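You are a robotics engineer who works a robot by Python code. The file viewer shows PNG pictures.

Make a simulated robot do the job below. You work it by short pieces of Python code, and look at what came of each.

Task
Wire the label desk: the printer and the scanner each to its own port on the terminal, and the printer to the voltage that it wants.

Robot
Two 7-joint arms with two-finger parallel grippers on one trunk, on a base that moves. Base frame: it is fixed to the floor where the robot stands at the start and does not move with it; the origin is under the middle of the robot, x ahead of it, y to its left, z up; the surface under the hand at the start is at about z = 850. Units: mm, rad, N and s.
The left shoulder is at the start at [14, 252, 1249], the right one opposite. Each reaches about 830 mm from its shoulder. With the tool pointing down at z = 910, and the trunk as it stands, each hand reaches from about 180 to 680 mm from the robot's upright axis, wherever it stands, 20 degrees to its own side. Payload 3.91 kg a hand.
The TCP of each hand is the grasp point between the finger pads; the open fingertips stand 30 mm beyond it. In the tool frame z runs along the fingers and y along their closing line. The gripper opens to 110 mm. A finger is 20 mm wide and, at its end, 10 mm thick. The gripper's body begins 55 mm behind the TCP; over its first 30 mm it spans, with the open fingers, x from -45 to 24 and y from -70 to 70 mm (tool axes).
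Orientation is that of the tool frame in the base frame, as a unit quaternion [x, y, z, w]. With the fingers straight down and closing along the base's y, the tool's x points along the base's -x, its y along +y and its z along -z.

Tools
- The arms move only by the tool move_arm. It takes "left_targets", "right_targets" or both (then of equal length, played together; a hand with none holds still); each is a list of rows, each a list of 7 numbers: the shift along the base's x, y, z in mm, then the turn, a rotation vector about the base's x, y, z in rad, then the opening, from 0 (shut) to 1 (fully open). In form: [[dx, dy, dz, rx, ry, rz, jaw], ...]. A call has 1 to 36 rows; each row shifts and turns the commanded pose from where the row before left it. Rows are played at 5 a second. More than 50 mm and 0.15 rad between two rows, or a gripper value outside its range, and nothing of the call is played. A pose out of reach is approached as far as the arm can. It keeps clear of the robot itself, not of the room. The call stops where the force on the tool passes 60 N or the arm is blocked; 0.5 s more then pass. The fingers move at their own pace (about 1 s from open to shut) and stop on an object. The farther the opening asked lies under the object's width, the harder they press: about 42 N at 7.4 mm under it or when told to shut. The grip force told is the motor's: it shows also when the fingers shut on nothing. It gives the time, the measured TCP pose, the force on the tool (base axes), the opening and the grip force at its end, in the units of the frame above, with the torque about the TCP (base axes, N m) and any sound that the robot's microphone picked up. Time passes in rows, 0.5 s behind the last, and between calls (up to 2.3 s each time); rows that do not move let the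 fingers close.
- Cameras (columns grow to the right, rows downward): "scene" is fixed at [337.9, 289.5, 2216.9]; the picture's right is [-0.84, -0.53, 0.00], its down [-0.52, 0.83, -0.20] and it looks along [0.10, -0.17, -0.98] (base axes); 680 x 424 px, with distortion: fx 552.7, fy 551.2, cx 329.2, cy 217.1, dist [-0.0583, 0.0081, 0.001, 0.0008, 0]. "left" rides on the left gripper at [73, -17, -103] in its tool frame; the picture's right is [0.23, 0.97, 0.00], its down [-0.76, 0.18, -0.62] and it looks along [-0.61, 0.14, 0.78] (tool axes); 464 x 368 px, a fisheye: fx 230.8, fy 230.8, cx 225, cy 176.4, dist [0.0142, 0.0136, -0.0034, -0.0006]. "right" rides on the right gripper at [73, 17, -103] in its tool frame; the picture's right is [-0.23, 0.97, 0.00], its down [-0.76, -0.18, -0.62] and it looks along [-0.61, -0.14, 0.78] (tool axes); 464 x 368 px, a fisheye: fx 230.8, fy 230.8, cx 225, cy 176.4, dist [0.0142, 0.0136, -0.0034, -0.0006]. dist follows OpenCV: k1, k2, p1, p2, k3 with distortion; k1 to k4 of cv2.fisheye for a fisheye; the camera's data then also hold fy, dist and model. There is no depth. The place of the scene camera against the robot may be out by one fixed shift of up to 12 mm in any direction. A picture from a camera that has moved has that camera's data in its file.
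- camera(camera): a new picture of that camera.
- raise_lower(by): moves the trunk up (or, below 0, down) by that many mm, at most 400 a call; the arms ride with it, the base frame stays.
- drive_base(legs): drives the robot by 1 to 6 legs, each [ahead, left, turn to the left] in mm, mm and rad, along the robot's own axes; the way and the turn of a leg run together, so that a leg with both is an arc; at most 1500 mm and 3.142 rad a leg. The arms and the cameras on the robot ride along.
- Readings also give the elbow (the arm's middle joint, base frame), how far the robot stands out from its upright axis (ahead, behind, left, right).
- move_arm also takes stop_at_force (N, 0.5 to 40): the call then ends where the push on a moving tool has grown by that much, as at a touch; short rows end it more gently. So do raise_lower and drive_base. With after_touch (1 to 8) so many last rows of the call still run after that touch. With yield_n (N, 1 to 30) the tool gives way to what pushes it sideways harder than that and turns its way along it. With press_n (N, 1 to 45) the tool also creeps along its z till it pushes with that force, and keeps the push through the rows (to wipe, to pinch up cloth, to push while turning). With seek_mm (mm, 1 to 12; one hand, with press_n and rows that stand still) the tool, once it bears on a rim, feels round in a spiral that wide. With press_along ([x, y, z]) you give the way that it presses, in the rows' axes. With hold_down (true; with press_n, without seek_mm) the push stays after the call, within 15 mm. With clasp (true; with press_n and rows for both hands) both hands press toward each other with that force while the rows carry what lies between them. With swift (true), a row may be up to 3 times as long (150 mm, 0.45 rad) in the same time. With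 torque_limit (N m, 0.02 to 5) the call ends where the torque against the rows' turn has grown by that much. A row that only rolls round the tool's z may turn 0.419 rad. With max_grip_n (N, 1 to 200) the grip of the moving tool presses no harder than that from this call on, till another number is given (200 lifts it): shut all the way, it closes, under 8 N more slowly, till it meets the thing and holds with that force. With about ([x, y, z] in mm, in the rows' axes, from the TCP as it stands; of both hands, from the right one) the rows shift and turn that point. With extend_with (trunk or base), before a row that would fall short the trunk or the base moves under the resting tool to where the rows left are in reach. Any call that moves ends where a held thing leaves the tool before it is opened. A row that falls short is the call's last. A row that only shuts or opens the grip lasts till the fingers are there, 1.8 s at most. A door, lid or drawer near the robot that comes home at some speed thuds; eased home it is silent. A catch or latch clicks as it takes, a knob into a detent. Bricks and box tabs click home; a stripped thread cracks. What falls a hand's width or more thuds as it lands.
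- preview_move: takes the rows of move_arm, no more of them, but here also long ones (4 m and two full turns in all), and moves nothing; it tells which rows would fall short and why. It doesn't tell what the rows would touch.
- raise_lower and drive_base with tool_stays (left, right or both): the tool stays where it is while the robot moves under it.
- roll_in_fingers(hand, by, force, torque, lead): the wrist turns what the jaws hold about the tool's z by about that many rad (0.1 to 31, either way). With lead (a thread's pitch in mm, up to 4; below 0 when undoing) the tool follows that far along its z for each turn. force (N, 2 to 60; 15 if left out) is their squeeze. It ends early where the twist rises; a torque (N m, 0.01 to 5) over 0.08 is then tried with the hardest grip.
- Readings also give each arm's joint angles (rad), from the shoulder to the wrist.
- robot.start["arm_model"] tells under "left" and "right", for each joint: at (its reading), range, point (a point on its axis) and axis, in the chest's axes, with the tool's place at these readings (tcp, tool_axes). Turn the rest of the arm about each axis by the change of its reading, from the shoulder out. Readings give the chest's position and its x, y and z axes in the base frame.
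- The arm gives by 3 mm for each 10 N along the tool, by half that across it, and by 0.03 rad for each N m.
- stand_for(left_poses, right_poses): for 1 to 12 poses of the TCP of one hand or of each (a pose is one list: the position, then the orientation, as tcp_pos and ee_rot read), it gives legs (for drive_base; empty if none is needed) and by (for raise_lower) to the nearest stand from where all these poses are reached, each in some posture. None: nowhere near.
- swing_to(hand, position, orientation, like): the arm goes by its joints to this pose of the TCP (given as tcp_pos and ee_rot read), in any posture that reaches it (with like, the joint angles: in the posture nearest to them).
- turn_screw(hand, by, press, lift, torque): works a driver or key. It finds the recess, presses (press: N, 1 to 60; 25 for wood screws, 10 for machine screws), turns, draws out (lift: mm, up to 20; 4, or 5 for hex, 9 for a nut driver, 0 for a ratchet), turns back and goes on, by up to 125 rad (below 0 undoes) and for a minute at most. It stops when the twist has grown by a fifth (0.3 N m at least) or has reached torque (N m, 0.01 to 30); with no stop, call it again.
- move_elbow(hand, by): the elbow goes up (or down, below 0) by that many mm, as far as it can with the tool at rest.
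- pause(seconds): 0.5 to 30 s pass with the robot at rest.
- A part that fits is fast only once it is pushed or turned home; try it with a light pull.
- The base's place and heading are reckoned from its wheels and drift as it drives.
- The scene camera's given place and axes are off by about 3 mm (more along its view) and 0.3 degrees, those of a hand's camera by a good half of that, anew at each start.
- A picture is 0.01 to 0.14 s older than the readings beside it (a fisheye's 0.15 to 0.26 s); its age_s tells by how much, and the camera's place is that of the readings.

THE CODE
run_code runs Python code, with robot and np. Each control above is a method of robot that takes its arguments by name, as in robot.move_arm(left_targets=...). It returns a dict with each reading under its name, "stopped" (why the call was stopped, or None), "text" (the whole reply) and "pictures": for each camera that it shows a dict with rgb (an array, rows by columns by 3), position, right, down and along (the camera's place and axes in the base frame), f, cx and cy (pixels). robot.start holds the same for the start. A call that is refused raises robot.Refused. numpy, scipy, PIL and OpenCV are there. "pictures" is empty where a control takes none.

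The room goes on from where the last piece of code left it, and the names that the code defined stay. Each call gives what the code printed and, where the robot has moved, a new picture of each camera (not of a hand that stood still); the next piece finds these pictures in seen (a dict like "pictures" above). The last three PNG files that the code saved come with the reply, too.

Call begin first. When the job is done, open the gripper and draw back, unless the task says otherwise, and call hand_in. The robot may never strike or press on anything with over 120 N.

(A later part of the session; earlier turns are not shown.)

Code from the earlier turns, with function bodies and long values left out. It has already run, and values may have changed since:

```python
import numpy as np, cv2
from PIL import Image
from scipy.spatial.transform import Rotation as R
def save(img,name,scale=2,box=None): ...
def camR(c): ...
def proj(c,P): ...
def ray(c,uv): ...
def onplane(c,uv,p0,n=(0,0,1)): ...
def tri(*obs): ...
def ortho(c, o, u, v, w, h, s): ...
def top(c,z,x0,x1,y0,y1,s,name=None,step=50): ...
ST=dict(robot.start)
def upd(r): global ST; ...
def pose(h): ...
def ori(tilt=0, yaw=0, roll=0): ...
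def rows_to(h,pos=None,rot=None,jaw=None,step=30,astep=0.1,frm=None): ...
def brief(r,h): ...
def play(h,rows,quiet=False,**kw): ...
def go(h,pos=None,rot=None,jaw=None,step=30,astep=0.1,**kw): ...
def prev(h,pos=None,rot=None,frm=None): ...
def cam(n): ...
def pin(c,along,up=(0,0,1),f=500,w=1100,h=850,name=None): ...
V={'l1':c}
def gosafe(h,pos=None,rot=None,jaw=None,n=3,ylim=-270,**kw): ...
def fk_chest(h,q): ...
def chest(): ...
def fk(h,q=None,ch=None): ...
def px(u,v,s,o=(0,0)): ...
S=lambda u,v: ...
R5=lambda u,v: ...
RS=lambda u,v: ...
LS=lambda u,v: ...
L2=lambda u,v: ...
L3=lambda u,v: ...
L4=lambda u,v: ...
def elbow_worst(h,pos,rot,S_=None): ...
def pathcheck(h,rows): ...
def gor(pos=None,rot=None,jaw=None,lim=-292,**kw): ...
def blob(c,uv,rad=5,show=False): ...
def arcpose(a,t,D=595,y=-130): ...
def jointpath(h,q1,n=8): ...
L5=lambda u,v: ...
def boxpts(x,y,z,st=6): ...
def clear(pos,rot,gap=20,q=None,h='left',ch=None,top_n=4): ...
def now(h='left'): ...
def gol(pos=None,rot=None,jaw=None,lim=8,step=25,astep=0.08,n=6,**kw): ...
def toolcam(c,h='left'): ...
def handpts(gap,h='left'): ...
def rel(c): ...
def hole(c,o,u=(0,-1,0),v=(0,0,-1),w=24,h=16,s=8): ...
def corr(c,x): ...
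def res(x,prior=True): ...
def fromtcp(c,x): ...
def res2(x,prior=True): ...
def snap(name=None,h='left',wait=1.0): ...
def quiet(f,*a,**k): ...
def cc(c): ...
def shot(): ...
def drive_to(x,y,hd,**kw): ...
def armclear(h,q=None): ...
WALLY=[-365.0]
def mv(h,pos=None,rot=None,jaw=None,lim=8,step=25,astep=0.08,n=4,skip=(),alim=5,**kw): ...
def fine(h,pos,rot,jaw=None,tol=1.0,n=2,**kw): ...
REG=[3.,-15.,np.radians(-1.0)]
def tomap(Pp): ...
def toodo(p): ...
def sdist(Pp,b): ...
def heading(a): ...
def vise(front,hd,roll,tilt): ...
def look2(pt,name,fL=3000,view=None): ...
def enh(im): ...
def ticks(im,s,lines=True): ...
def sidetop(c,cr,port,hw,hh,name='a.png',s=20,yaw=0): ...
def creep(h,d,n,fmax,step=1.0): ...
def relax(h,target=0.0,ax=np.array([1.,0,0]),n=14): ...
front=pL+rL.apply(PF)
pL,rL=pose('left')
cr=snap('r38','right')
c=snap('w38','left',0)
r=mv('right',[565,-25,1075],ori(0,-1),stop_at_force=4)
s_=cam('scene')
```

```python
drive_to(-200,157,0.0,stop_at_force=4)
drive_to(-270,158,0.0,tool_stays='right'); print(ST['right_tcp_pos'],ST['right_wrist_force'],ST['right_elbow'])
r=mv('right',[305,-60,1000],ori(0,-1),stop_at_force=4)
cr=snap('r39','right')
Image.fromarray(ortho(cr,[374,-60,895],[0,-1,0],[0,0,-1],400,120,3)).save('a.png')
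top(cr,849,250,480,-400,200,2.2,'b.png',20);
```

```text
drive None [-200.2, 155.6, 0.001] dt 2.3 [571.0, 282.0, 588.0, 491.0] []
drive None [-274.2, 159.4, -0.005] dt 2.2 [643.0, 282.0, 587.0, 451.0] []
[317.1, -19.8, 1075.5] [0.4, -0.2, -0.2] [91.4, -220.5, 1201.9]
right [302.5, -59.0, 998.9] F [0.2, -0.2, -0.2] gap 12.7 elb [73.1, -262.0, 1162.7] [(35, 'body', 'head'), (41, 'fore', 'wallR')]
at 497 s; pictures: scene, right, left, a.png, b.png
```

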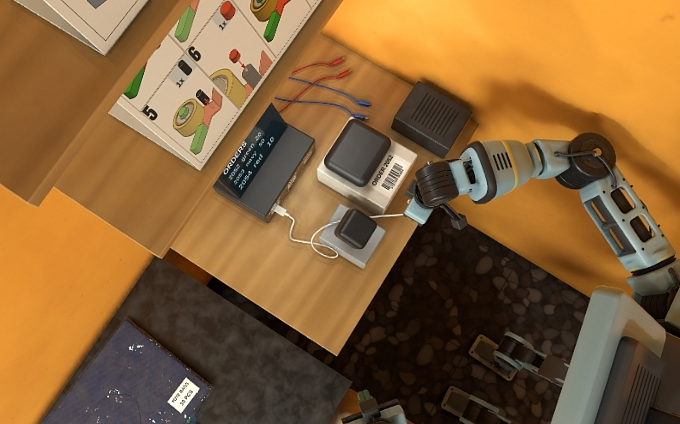

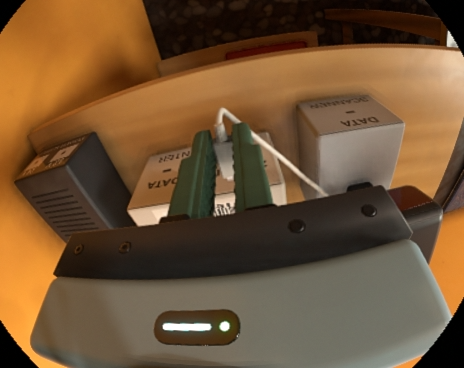

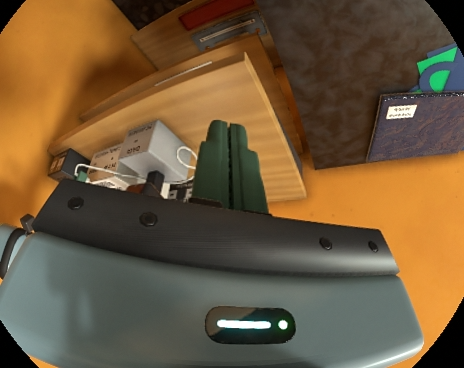

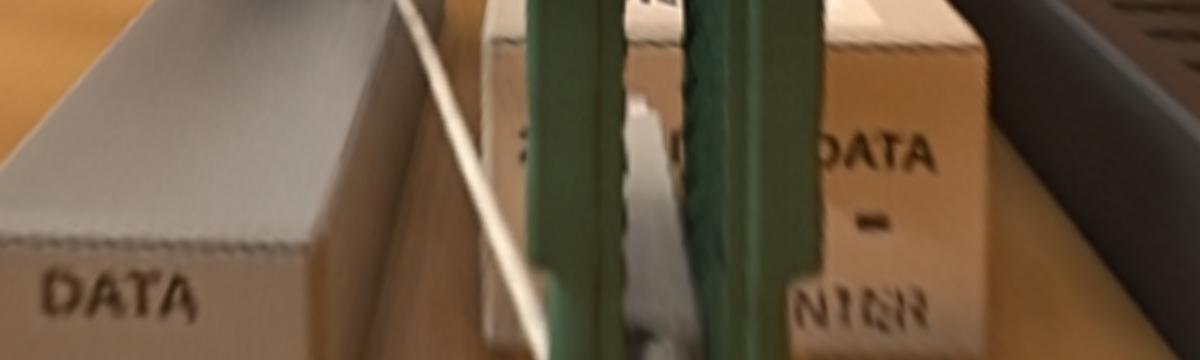

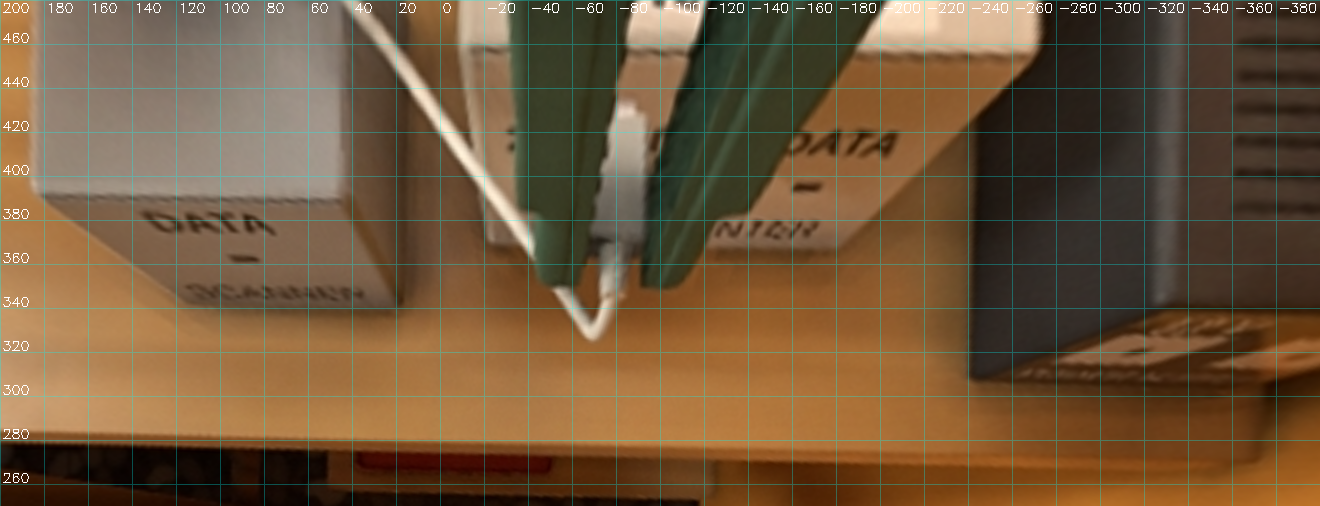

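```python
REG[:]=[-5,-15.5,np.radians(-1.4)]; WALLY[0]=-370
r=mv('right',[318,-140,940],ori(0,-1.4),stop_at_force=4)
r=mv('right',[326,-144,919],ori(0,-1.4),stop_at_force=4)
r=mv('left',[235,200,1050],ori(35,-75))
r=mv('left',[235,20,960],ori(42,-97))
r=mv('left',[240,-25,910],ori(45,-100))
cr=snap('r40','right'); c=snap('w40','left',0)
Image.fromarray(ortho(cr,[365.5,-100,895],[0,-1,0],[0,0,-1],200,110,6)).save('b.png')
sidetop(cc(c),cr,[365.5,-145,895],4.4,1.5,yaw=-1.4)
```

```text
right [317.8, -140.4, 940.9] F [1.2, 0.8, 0.4] gap 12.7 elb [52.1, -294.2, 1137.0] [(5, 'fore', 'wallR'), (10, 'upper', 'wallR')]
right [321.9, -142.1, 919.7] F [1.3, 1.5, -0.1] gap 12.7 elb [51.6, -290.6, 1132.7] [(13, 'fore', 'wallR'), (18, 'upper', 'wallR')]
left [235.7, 200.5, 1052.0] F [0.4, 0.3, -0.3] gap 0.1 elb [77.3, 575.9, 1140.9] [(123, 'fore', 'chair'), (128, 'upper', 'chair')]
left [231.8, 19.9, 961.1] F [0.7, 0.8, 0.1] gap 0.1 elb [109.8, 419.3, 1078.7] [(54, 'body', 'head'), (57, 'wrist', 'head')]
left [241.7, -25.6, 907.6] F [-0.1, 0.4, 0.2] gap 0.1 elb [99.2, 365.7, 1050.1] [(24, 'body', 'scn'), (25, 'fore', 'head')]
at 512 s; pictures: scene, right, left, b.png, a.png
```

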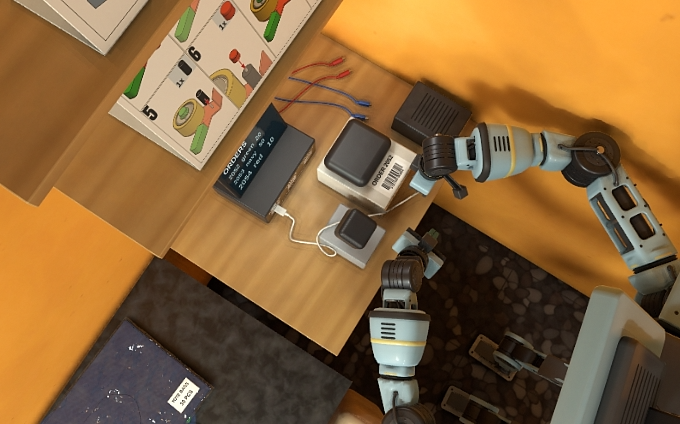

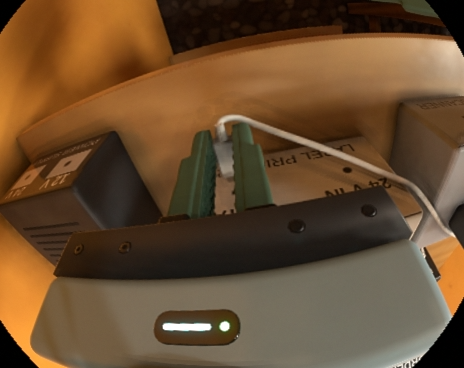

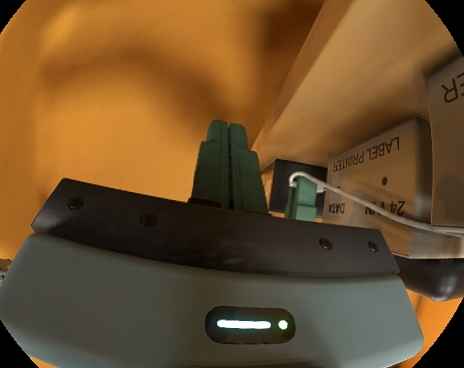

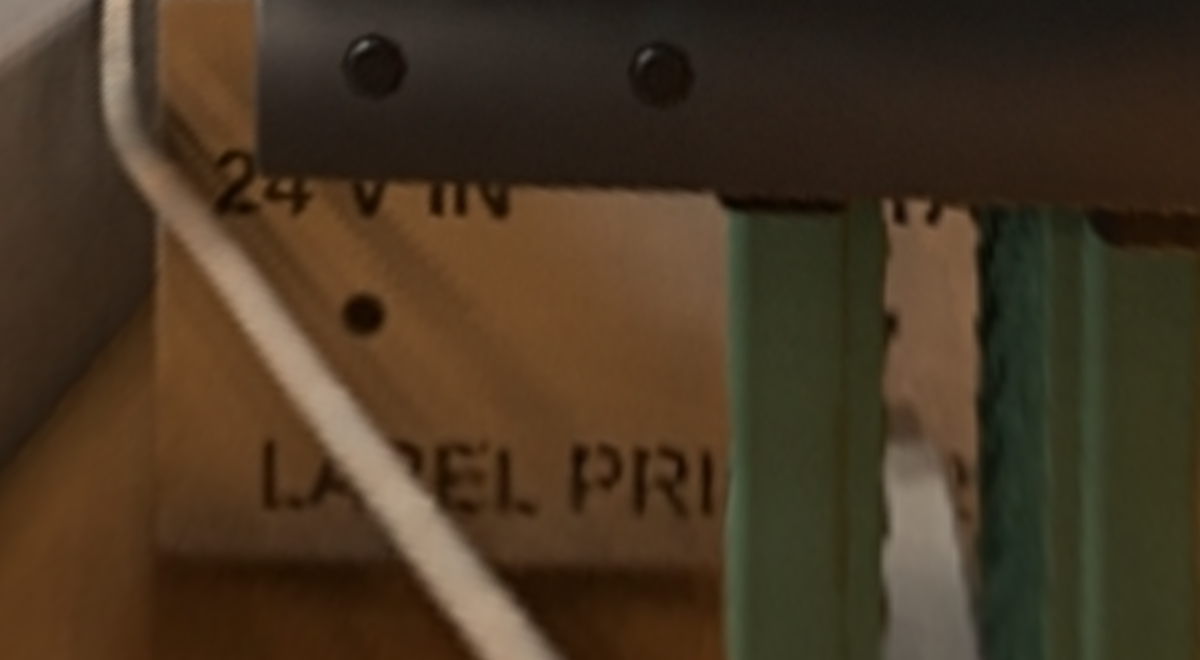

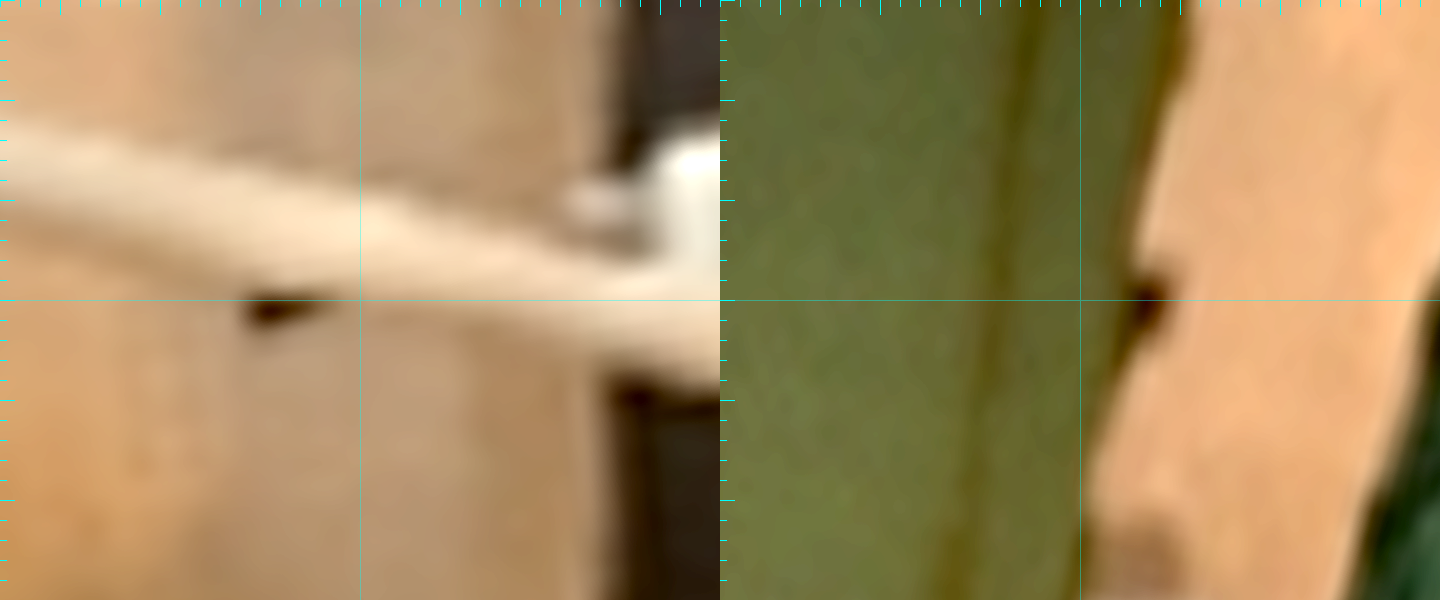

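```python
r=upd(robot.pause(seconds=2)); print(r['right_wrist_force'],r['right_elbow'])
s_=cam('scene'); save(s_['rgb'],'a.png',6,(250,160,440,290))
d=np.abs(s_['rgb'].astype(float)-V['s4']['rgb'].astype(float)).mean(2); save(np.dstack([np.clip(d*3,0,255)]*3),'b.png',3,(190,60,480,290))
```

```text
[-0.1, 1.6, 0.5] [53.8, -289.2, 1128.9]
at 514 s; pictures: scene, a.png, b.png
```

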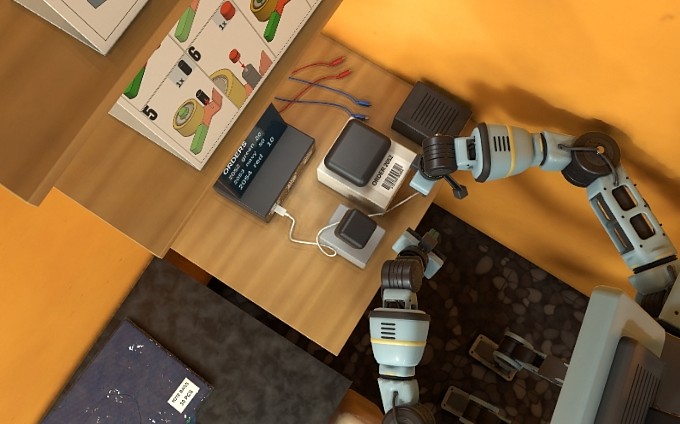

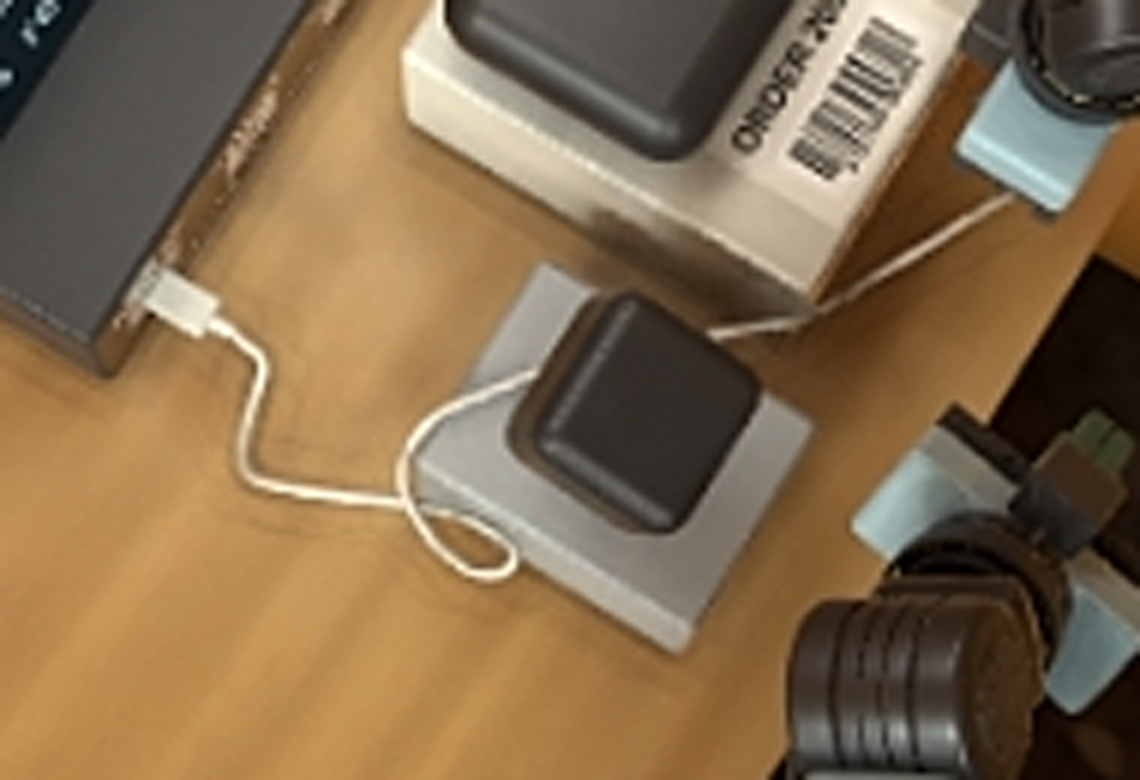

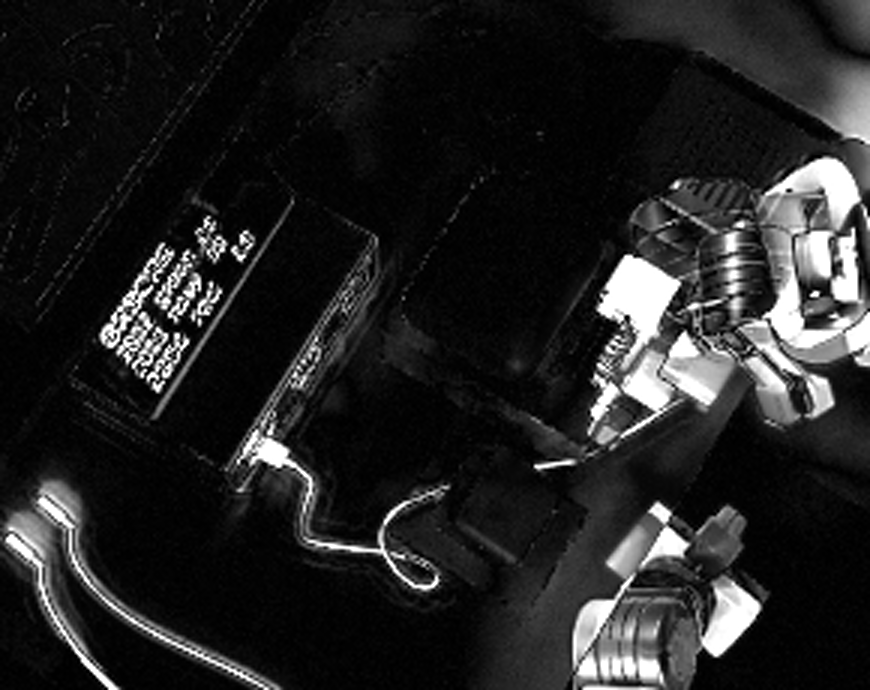

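```python
drive_to(-310,160,-0.005,stop_at_force=5); print(ST['right_tcp_pos'],ST['right_wrist_force'],ST['right_elbow'])
r=mv('right',[331,-144,916],ori(0,-1.4),step=10)
r=mv('left',[225,-20,912],ori(45,-98))
cr=snap('r41','right'); c=snap('w41','left',0); print(ST['right_wrist_force'])
pin(c,np.array([350,-144,895])-c['position'],f=1500,w=900,h=500,name='b.png');
uvR,o=hole(cr,[367,-60,897],w=16,h=16); uvL,o2=hole(cc(c),[369,-58,895],w=30,h=20); print(o,o2,tri((cr,uvR),(cc(c),uvL)))
sidetop(cc(c),cr,[368,-145,895],4.4,1.5,yaw=-1.4)
```

```text
drive None [-307.8, 162.1, -0.007] dt 1.3 [649.0, 284.0, 309.0, 515.0] []
[286.4, -143.6, 921.4] [1.3, 0.9, 0.4] [15.8, -290.7, 1128.2]
right [332.5, -142.4, 915.1] F [1.3, -0.1, -0.3] gap 12.7 elb [42.0, -248.9, 1124.9] [(20, 'body', 'prn'), (22, 'fing', 'prn')]
left [225.7, -19.9, 912.3] F [-0.1, 0.5, 0.5] gap 0.1 elb [64.7, 367.8, 1051.5] [(36, 'fore', 'chair'), (41, 'upper', 'chair')]
[0.0, 0.2, -0.6]
[367.         -58.85782554 892.98352984] [369.         -59.18774647 895.24323856] (array([367.3, -58.7, 894.5]), [1.4, 1.4])
at 518 s; pictures: scene, right, left, b.png, a.png
```

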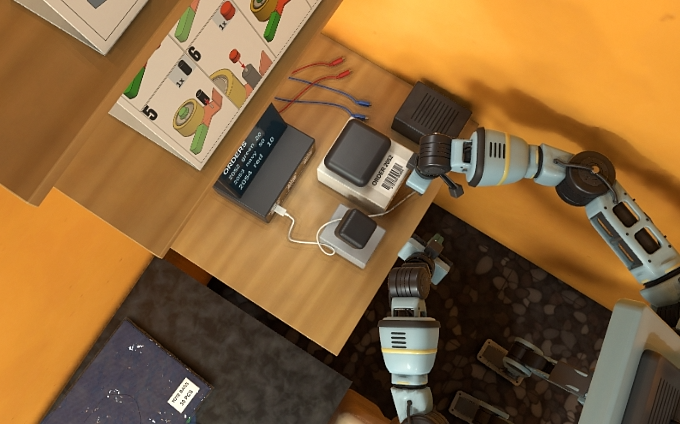

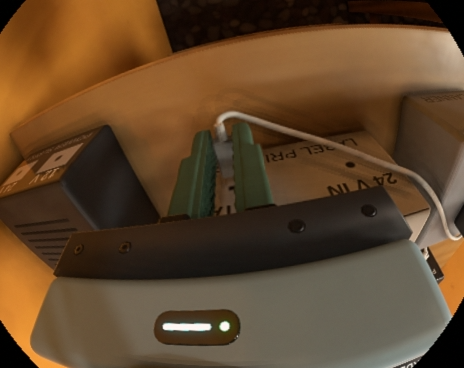

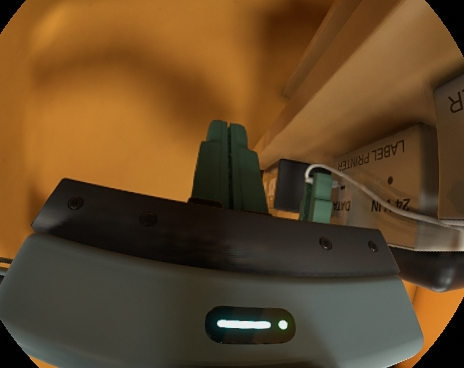

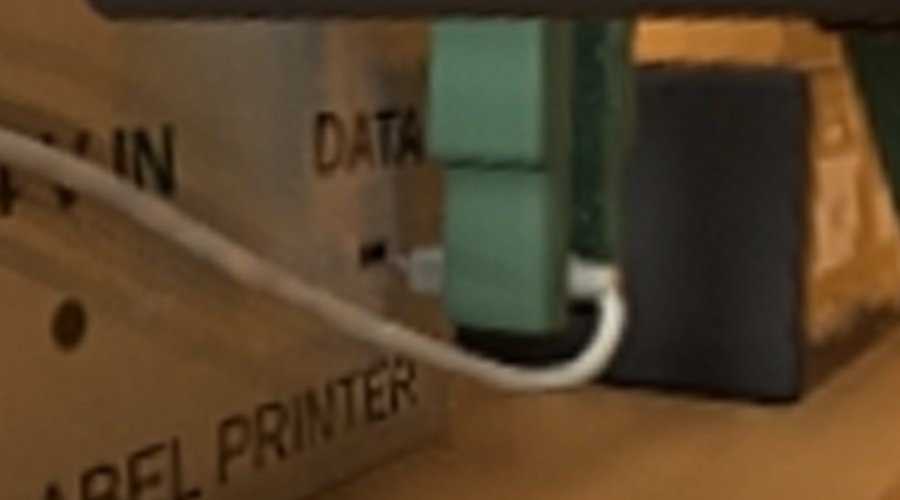

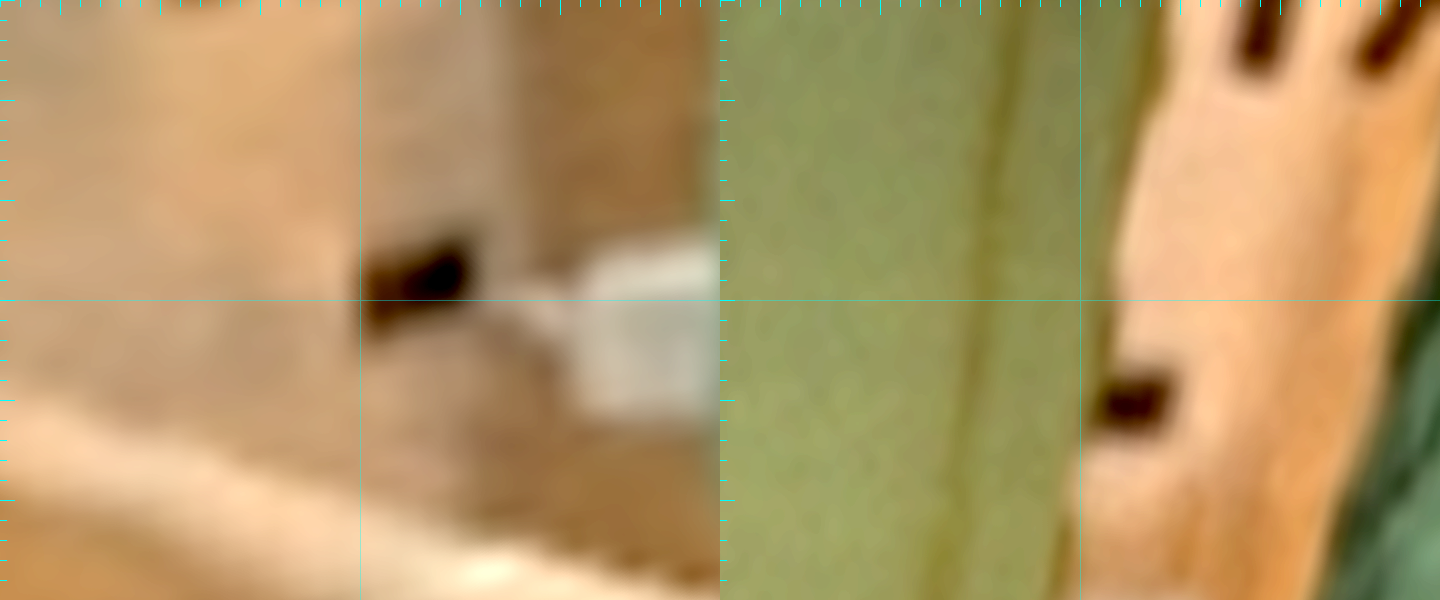

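```python
r=play('right',[[0.75,0,0.5,0,0,0,0]]*4,stop_at_force=3)
cr=snap('r42','right'); c=snap('w42','left',0); print(ST['right_tcp_pos'],ST['right_wrist_force'])
def sidetop(c,cr,port,hw,hh,name='a.png',s=20,yaw=0,portR=None):
    port=np.array(port,float); a=heading(yaw); l=heading(yaw+90); ims=[]
    if c is not None: ims.append(ticks(enh(ortho(c,port+hw*l-6*a,-a,[0,0,-1],36,30,s)),s))
    pr=port if portR is None else np.array(portR,float)
    if cr is not None: ims.append(ticks(enh(ortho(cr,pr+[0,0,hh]-8*a,-l,-a,30,30,s)),s))
    Image.fromarray(np.hstack(ims)).save(name)
sidetop(cc(c),cr,[368,-145,895],4.4,1.5,yaw=-1.4,portR=[366,-145,893])
```

```text
right pos [336.4, -143.6, 918.1] rot [0.015, 1.0, 0.0, 0.0] F [-0.7, -0.4, -0.6] gap 12.7 grip 42.3 elbow [45.9, -245.2, 1128.1] stopped stopped in row 4 (right hand): the force on the tool changed by as much as was asked; the commanded pose now lies on the row's line, as far along as the tool got
    ["right joints allow a turn about the tool's z of: [2.443, -3.316]", 'stops so far: 2', "stopped in row 4 (right hand): the force on the tool changed by as much as was asked; the commanded pose now lies on the row's line, as far along as the tool got"]
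[336.3, -143.7, 918.1] [-0.7, 0.8, -0.2]
at 521 s; pictures: scene, right, a.png
```

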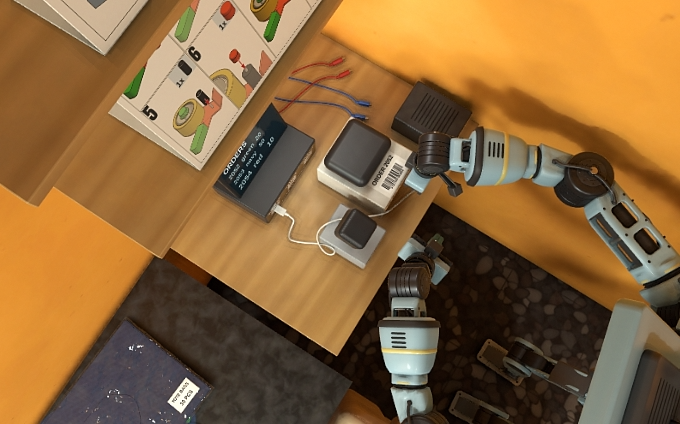

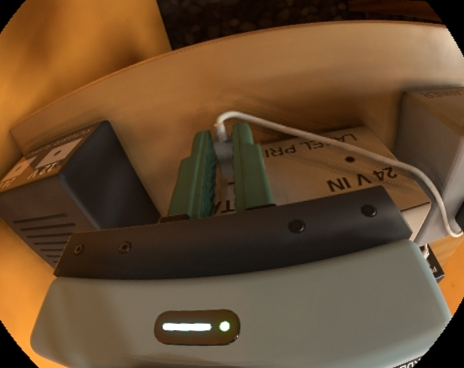

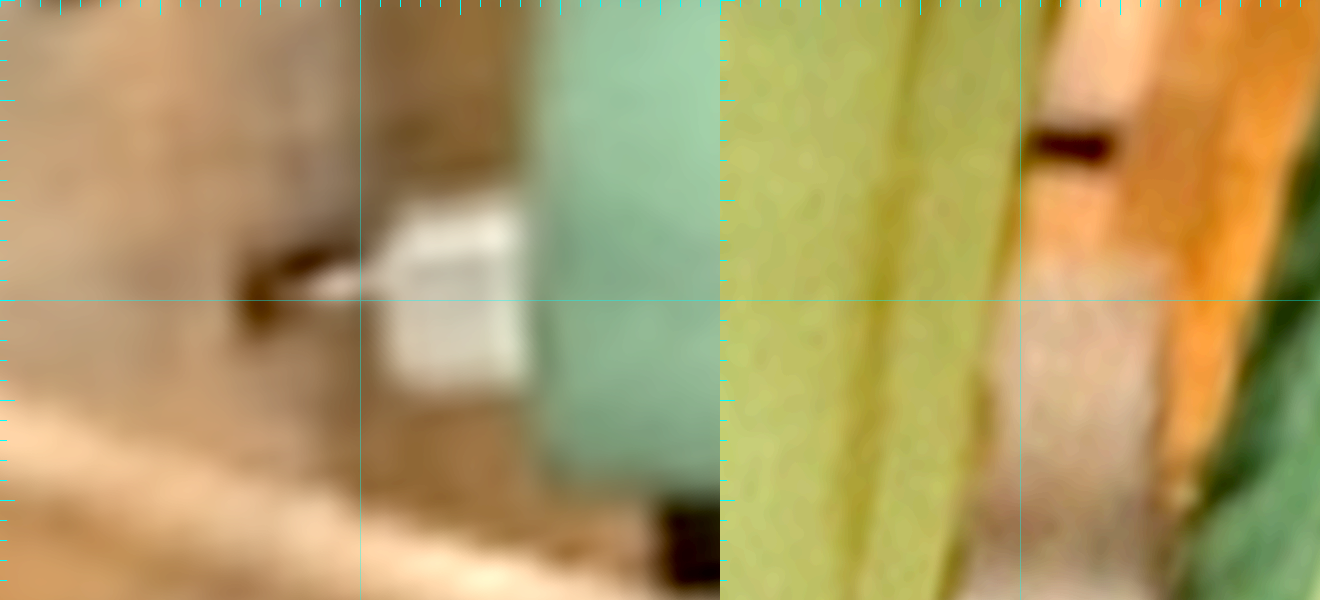

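```python
ax=heading(-1.4)
r=play('right',[[0,0.4,0.2,0,0,0,0]],quiet=True)
r=creep('right',ax,14,7)
cr=snap('r43','right'); c=snap('w43','left',0)
sidetop(cc(c),cr,[368,-145,895],4.4,1.5,yaw=-1.4,portR=[366,-145,893])
```

```text
0 [336.3, -143.7, 918.1] [-0.6, -0.6, -0.6] [-0.01, 0.02, -0.01] []
1 [335.6, -143.3, 917.1] [-1.6, -1.5, 1.0] [-0.01, 0.04, -0.02] []
2 [336.5, -142.4, 917.0] [-2.6, 0.0, 0.0] [0.01, 0.05, -0.03] []
3 [337.0, -142.1, 917.0] [-4.2, -1.6, 1.7] [-0.05, 0.03, -0.03] []
4 [337.4, -142.7, 917.1] [-6.2, -0.2, 0.0] [-0.02, 0.12, -0.03] []
5 [338.6, -142.9, 918.4] [-7.3, -0.3, 0.9] [0.0, 0.15, -0.03] []
at 526 s; pictures: scene, right, a.png
```

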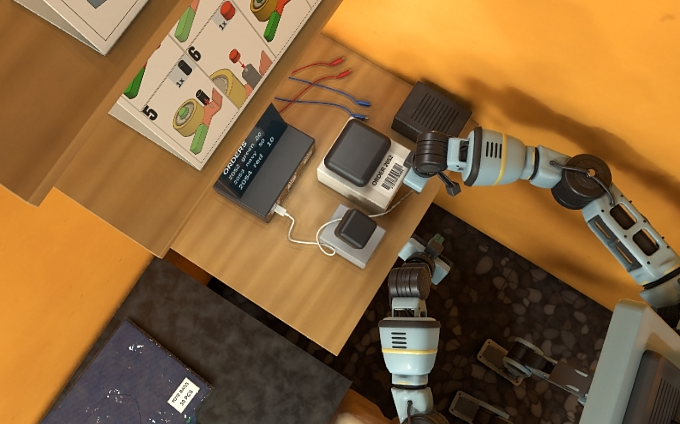

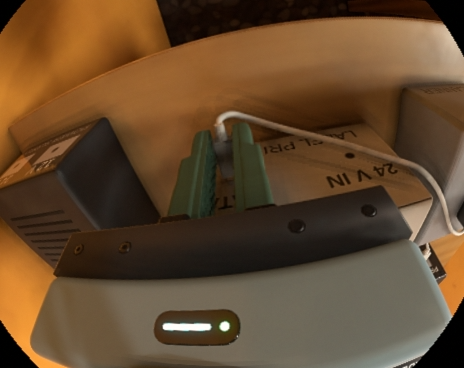

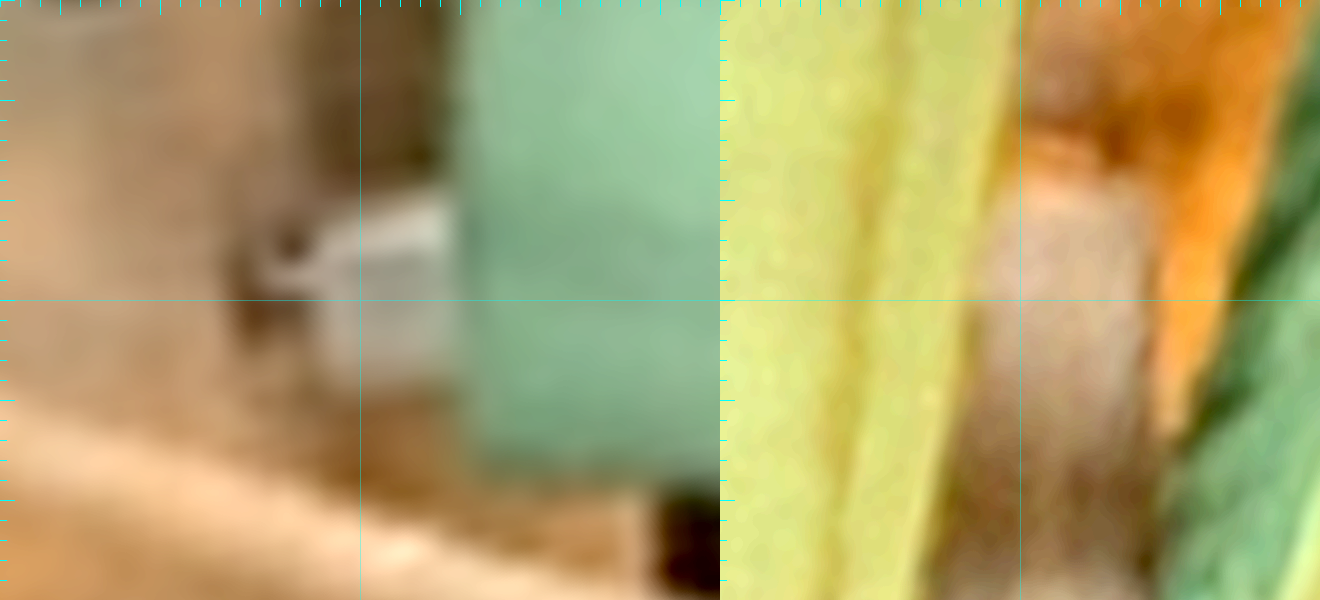

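```python
r=creep('right',ax,12,12.5)
cr=snap('r44','right'); c=snap('w44','left',0)
sidetop(cc(c),cr,[368,-145,895],4.4,1.5,yaw=-1.4,portR=[366,-145,893])
```

```text
0 [338.9, -142.9, 918.5] [-8.3, -0.3, -0.2] [-0.01, 0.16, -0.01] []
1 [338.9, -143.0, 918.5] [-11.0, -0.6, 1.6] [-0.06, 0.14, -0.05] []
2 [342.4, -143.3, 917.3] [-7.2, -0.8, 1.4] [0.0, 0.14, -0.02] ['heard: snap']
3 [343.2, -143.3, 917.8] [-8.7, 0.4, 2.1] [-0.01, 0.16, 0.04] []
4 [343.2, -143.3, 917.9] [-8.6, -1.4, 0.3] [-0.03, 0.17, -0.03] []
5 [343.3, -143.3, 918.0] [-12.6, -0.3, 1.3] [-0.04, 0.24, 0.01] []
at 531 s; pictures: scene, right, a.png
```

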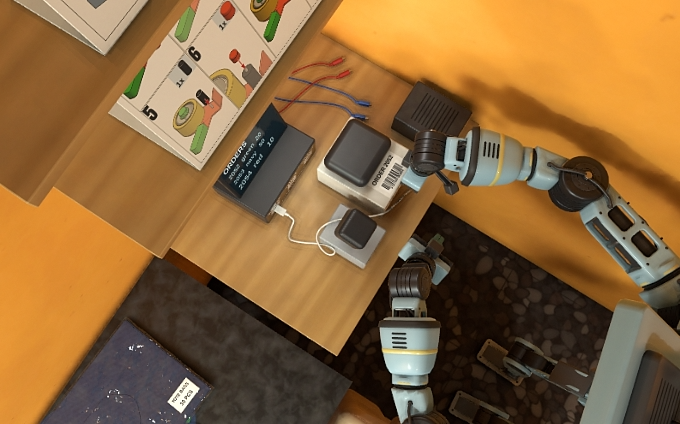

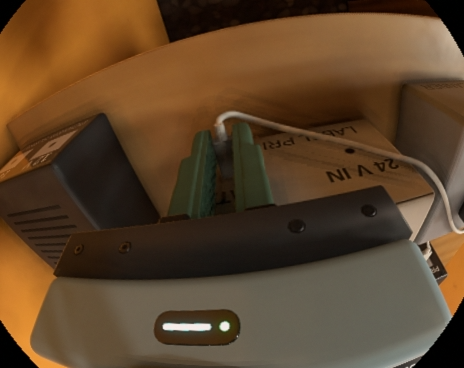

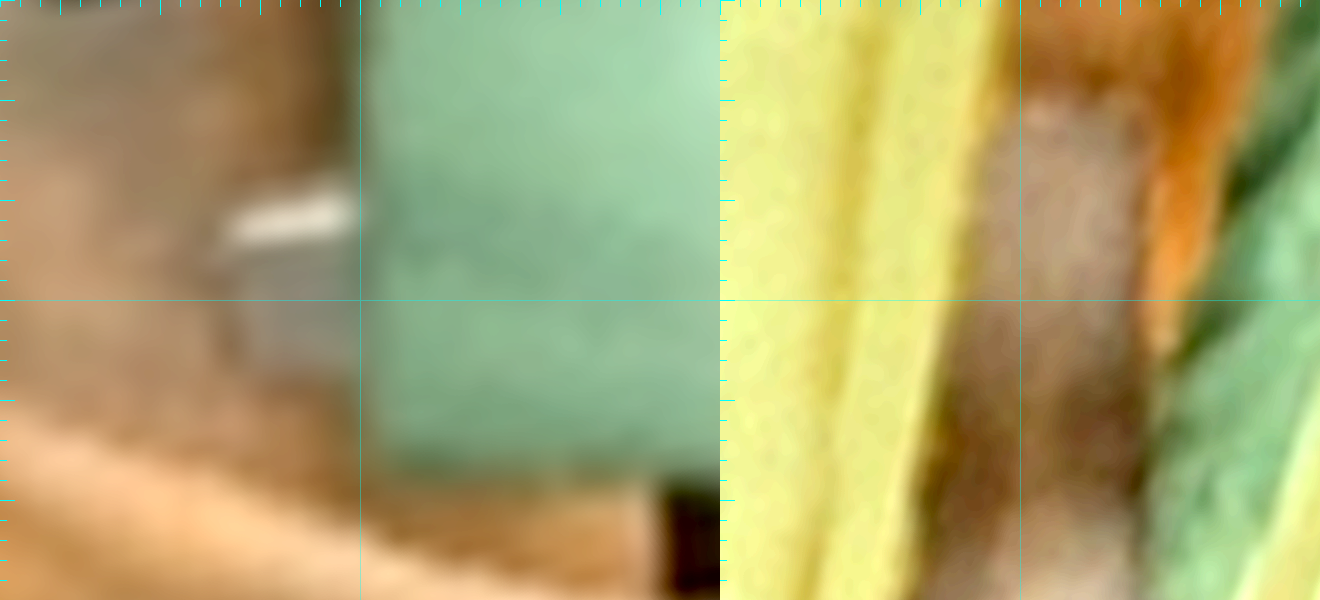

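```python
relax('right',0,ax); relax('right',2.0,ax)
r=play('right',[[0.7,0,0,0,0,0,0]]*2,quiet=True)
r=play('right',[[0,0,0,0,0,0,0.22]]*3,quiet=True)
r=play('right',[[0,1,10,0,0,0,0.22]]*4+[[-3,6,12,0,0,0,0.22]]*4)
cr=snap('r45','right'); c=snap('w45','left',0)
pin(c,np.array([350,-124,890])-c['position'],f=1500,w=900,h=500,name='a.png');
```

```text
relaxed [343.1, -143.4, 917.7] [-0.1, -0.8, -0.2] []
relaxed [342.9, -143.3, 917.5] [6.2, 0.7, -0.7] []
right pos [329.1, -115.0, 1005.5] rot [0.015, 1.0, 0.0, 0.0] F [-0.3, 0.4, 1.4] gap 23.7 grip 0.1 elbow [48.1, -241.8, 1168.3] stopped None
    ["right joints allow a turn about the tool's z of: [2.443, -3.491]", 'stops so far: 2']
at 542 s; pictures: scene, right, a.png
```

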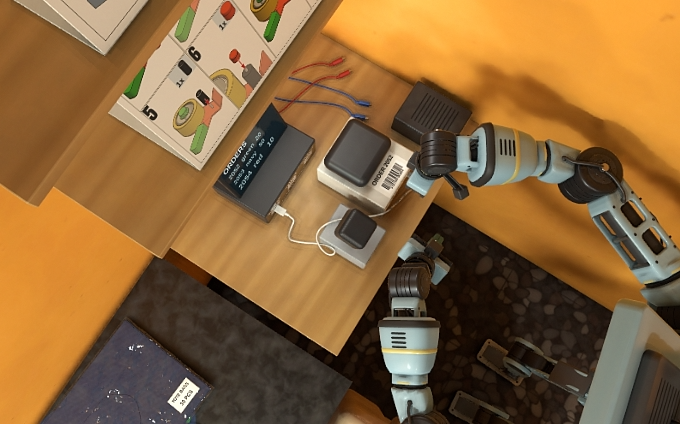

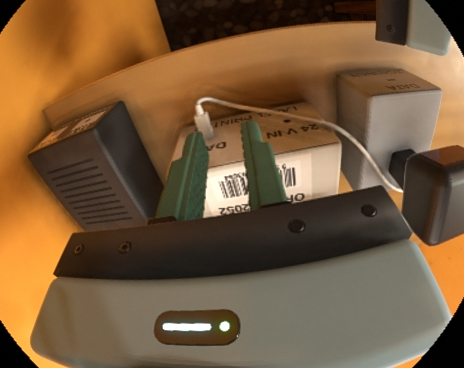

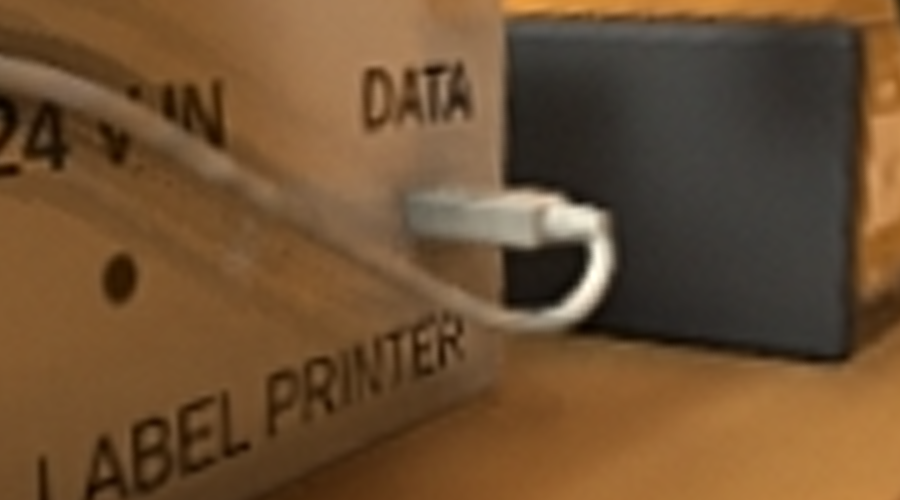

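```python
save(cr['rgb'],'a.png',4,(180,60,440,220)); save(c['rgb'],'b.png',6,(290,140,464,250))
```

```text
at 542 s; pictures: a.png, b.png
```

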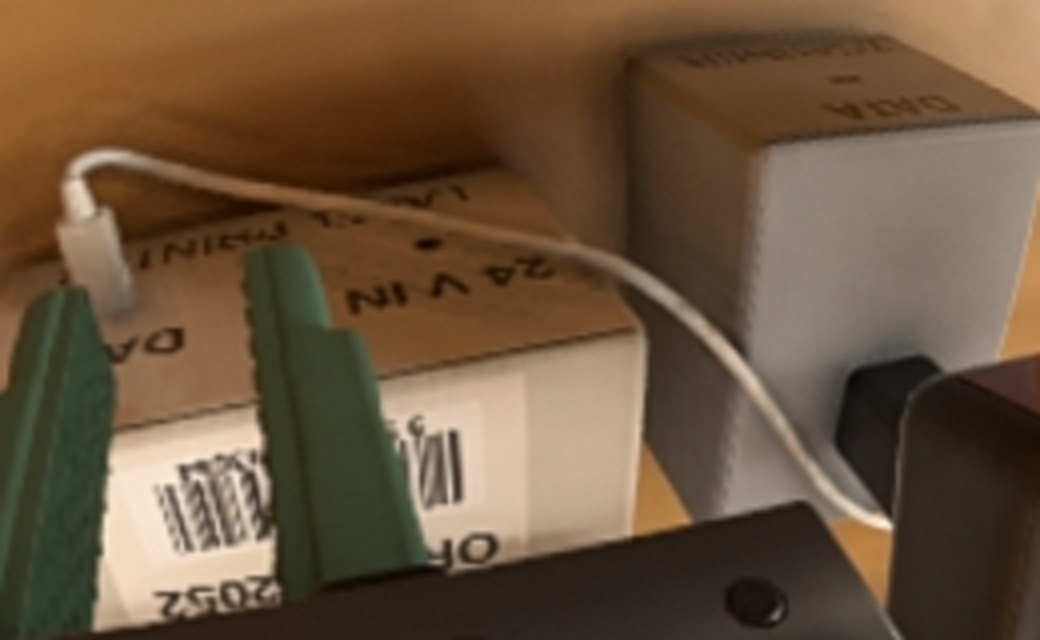

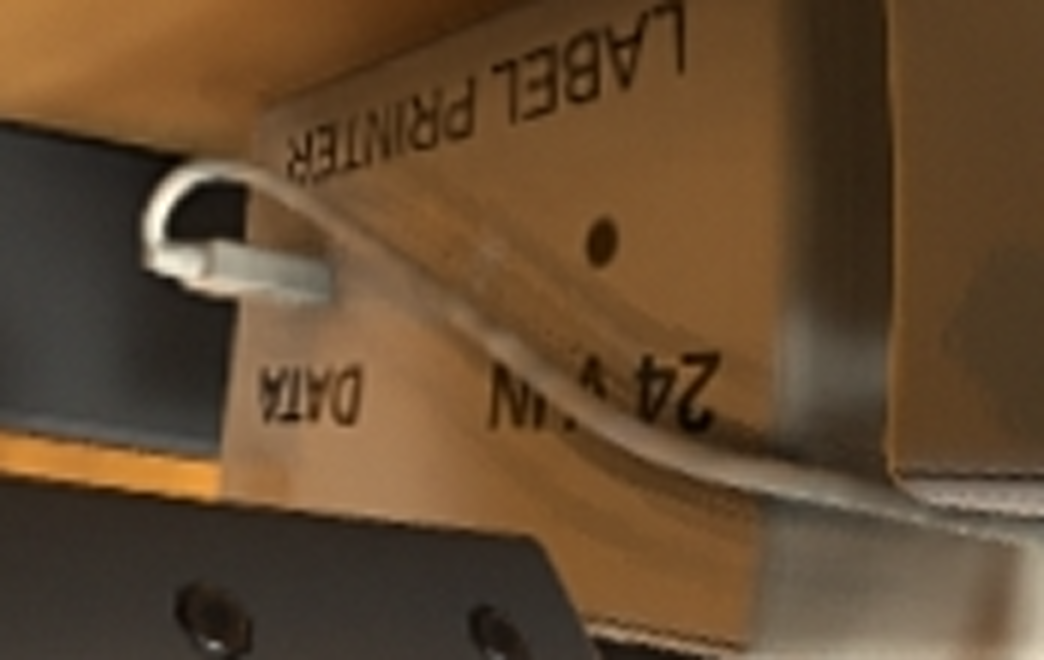

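```python
def curve3d(c1,pts1,c2,pts2):
    P2=np.array(pts2,float); t=np.linspace(0,len(P2)-1,300); P2=np.stack([np.interp(t,np.arange(len(P2)),P2[:,k]) for k in (0,1)],1)
    out=[]
    for uv in pts1:
        best=min((tri((c1,uv),(c2,q)) for q in P2),key=lambda a:a[1][0]); out.append(best[0]); print(best)
    return np.array(out)
p1=[px(u,v,4,(180,60)) for u,v in ((150,165),(250,190),(350,207),(450,226),(550,247),(620,268),(690,318))]
p2=[px(u,v,6,(290,140)) for u,v in ((220,168),(300,200),(400,270),(500,348),(600,415),(700,463),(800,485),(900,505),(1020,535))]
cur=curve3d(cr,p1,cc(c),p2)
```

```text
(array([ 334.3, -125.7,  880.2]), [0.4, 0.4])
(array([ 343.3, -102.1,  890.3]), [0.1, 0.1])
(array([348.3, -79.3, 902.6]), [0.1, 0.1])
(array([352.8, -57.9, 914.3]), [0.1, 0.1])
(array([358.1, -36.8, 923.8]), [0.1, 0.1])
(array([364.6, -20.9, 928.2]), [0.0, 0.0])
(array([380.1,  -3.2, 931.1]), [0.0, 0.0])
at 542 s; pictures: none, as the robot has not moved
```

```python
def grip_pose(front,hd,tilt,roll,back=16,zt=25):
    rt=R.from_rotvec(heading(hd)*np.radians(roll))*ori(tilt,hd)
    return np.array(front)-back*heading(hd)-zt*rt.as_matrix()[:,2],rt
port=toodo([317,-330.5,892]); print(port)
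S_=fk('right')[0][1]; print(S_)
for t in (0,10,20,30):
    for ro in (-20,-30,-40,-50):
        p,rt=grip_pose(port,-1.4,t,ro)
        print(t,ro,[x for x in clear(p,rt,11,h='right',top_n=6) if x[:2]!=0 and not(x[1]=='fing' and x[2]=='psu')][:3],elbow_worst('right',p,rt,S_))
print('pick R1')
for t in (0,10,20):
    for ro in (0,15):
        p,rt=grip_pose([652,-313,855],-120,t,ro)
        print(t,ro,[x for x in clear(p,rt,25,h='right',top_n=6) if x[2]!='desk'][:2],elbow_worst('right',p,rt,np.array([100,-100,1165.])))
```

```text
[ 303.9977031  -339.96432308  892.        ]
[-251.6868  -93.298  1159.352 ]
0 -20 [(9, 'body', 'wallR'), (20, 'fing', 'wallR'), (21, 'body', 'psu')] {'D': 572, 'ymin': -324, 'W': array([ 290., -266., 1094.])}
0 -30 [(6, 'body', 'psu'), (21, 'fing', 'wallR'), (26, 'body', 'wallR')] {'D': 566, 'ymin': -314, 'W': array([ 291., -232., 1078.])}
0 -40 [(-5, 'body', 'psu'), (21, 'fing', 'wallR'), (29, 'fing', 'desk')] {'D': 563, 'ymin': -302, 'W': array([ 291., -201., 1057.])}
0 -50 [(-11, 'body', 'psu'), (23, 'fing', 'wallR'), (26, 'wrist', 'psu')] {'D': 565, 'ymin': -288, 'W': array([ 292., -175., 1030.])}
10 -20 [(8, 'body', 'wallR'), (20, 'fing', 'wallR'), (25, 'body', 'psu')] {'D': 537, 'ymin': -352, 'W': array([ 252., -266., 1091.])}
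10 -30 [(10, 'body', 'psu'), (20, 'fing', 'wallR'), (24, 'body', 'wallR')] {'D': 531, 'ymin': -342, 'W': array([ 253., -233., 1075.])}
10 -40 [(-1, 'body', 'psu'), (20, 'fing', 'wallR'), (28, 'fing', 'desk')] {'D': 528, 'ymin': -330, 'W': array([ 254., -203., 1054.])}
10 -50 [(-6, 'body', 'psu'), (21, 'fing', 'wallR'), (27, 'fing', 'desk')] {'D': 530, 'ymin': -317, 'W': array([ 255., -177., 1028.])}
20 -20 [(5, 'body', 'wallR'), (19, 'fing', 'wallR'), (30, 'body', 'psu')] {'D': 506, 'ymin': -373, 'W': array([ 216., -269., 1082.])}
20 -30 [(15, 'body', 'psu'), (19, 'fing', 'wallR'), (20, 'body', 'wallR')] {'D': 499, 'ymin': -364, 'W': array([ 217., -237., 1067.])}
20 -40 [(4, 'body', 'psu'), (19, 'fing', 'wallR'), (27, 'fing', 'desk')] {'D': 496, 'ymin': -353, 'W': array([ 218., -208., 1047.])}
20 -50 [(1, 'body', 'psu'), (20, 'fing', 'wallR'), (26, 'fing', 'desk')] {'D': 498, 'ymin': -341, 'W': array([ 218., -183., 1022.])}
30 -20 [(2, 'body', 'wallR'), (19, 'fing', 'wallR'), (26, 'wrist', 'wallR')] {'D': 479, 'ymin': -388, 'W': array([ 182., -273., 1067.])}
30 -30 [(15, 'body', 'wallR'), (18, 'fing', 'wallR'), (24, 'body', 'psu')] {'D': 472, 'ymin': -381, 'W': array([ 183., -244., 1053.])}
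30 -40 [(18, 'body', 'psu'), (19, 'fing', 'wallR'), (26, 'fing', 'desk')] {'D': 469, 'ymin': -371, 'W': array([ 183., -217., 1035.])}
30 -50 [(17, 'body', 'psu'), (19, 'fing', 'wallR'), (25, 'fing', 'desk')] {'D': 471, 'ymin': -361, 'W': array([ 184., -194., 1012.])}
pick R1
0 0 [(17, 'body', 'wallR'), (24, 'wrist', 'wallR')] {'D': 602, 'ymin': -310, 'W': array([ 660., -299., 1070.])}
0 15 [(30, 'body', 'wallR'), (46, 'wrist', 'wallR')] {'D': 549, 'ymin': -349, 'W': array([ 612., -271., 1063.])}
10 0 [(32, 'body', 'wallR'), (51, 'wrist', 'wallR')] {'D': 610, 'ymin': -284, 'W': array([ 679., -267., 1067.])}
10 15 [(43, 'body', 'wallR'), (59, 'body', 'prn')] {'D': 559, 'ymin': -327, 'W': array([ 631., -239., 1060.])}
20 0 [(45, 'body', 'wallR'), (64, 'cam', 'wallF')] {'D': 621, 'ymin': -251, 'W': array([ 697., -235., 1057.])}
20 15 [(49, 'wrist', 'screen'), (54, 'cam', 'screen')] {'D': 574, 'ymin': -299, 'W': array([ 651., -209., 1050.])}
at 542 s; pictures: none, as the robot has not moved
```

```python
r=mv('left',[200,150,1020],ori(35,-75))
r=mv('left',[150,370,1080],ori(20,-30))
r=mv('right',[300,-30,1085],ori(3,0))
r=mv('right',[215,10,1092],ori(3,0))
drive_to(40,155,0.0,stop_at_force=10); print(ST['right_tcp_pos'],ST['right_elbow'])
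cr=snap('r46','right'); top(cr,849,450,860,-400,360,1.7,'a.png',50);
```

```text
left [198.7, 150.9, 1017.3] F [0.4, -0.7, 0.5] gap 0.1 elb [61.1, 539.2, 1132.1] [(111, 'fore', 'chair'), (116, 'upper', 'chair')]
left [150.5, 369.5, 1079.6] F [0.0, -0.3, -0.1] gap 0.1 elb [-42.2, 668.2, 1184.6] [(125, 'fing', 'chair'), (146, 'upper', 'chair')]
right [300.3, -28.5, 1086.1] F [0.6, 0.4, 0.4] gap 23.7 elb [55.7, -214.2, 1199.7] [(59, 'fing', 'head'), (85, 'fore', 'wallR')]
right [215.5, 11.6, 1088.8] F [-0.4, 0.4, -0.8] gap 23.7 elb [44.0, -240.6, 1202.1] [(59, 'fore', 'wallR'), (64, 'upper', 'wallR')]
drive stopped in leg 1: the robot was blocked (the scanner: something stands in the base's way); the commanded pose is now the measured one [-31.9, 154.8, -0.005] dt 8.7 [569.0, 282.0, 580.0, 470.0] []
[490.0, 9.9, 1087.6] [321.4, -242.0, 1201.6]
at 562 s; pictures: scene, right, left, a.png
```

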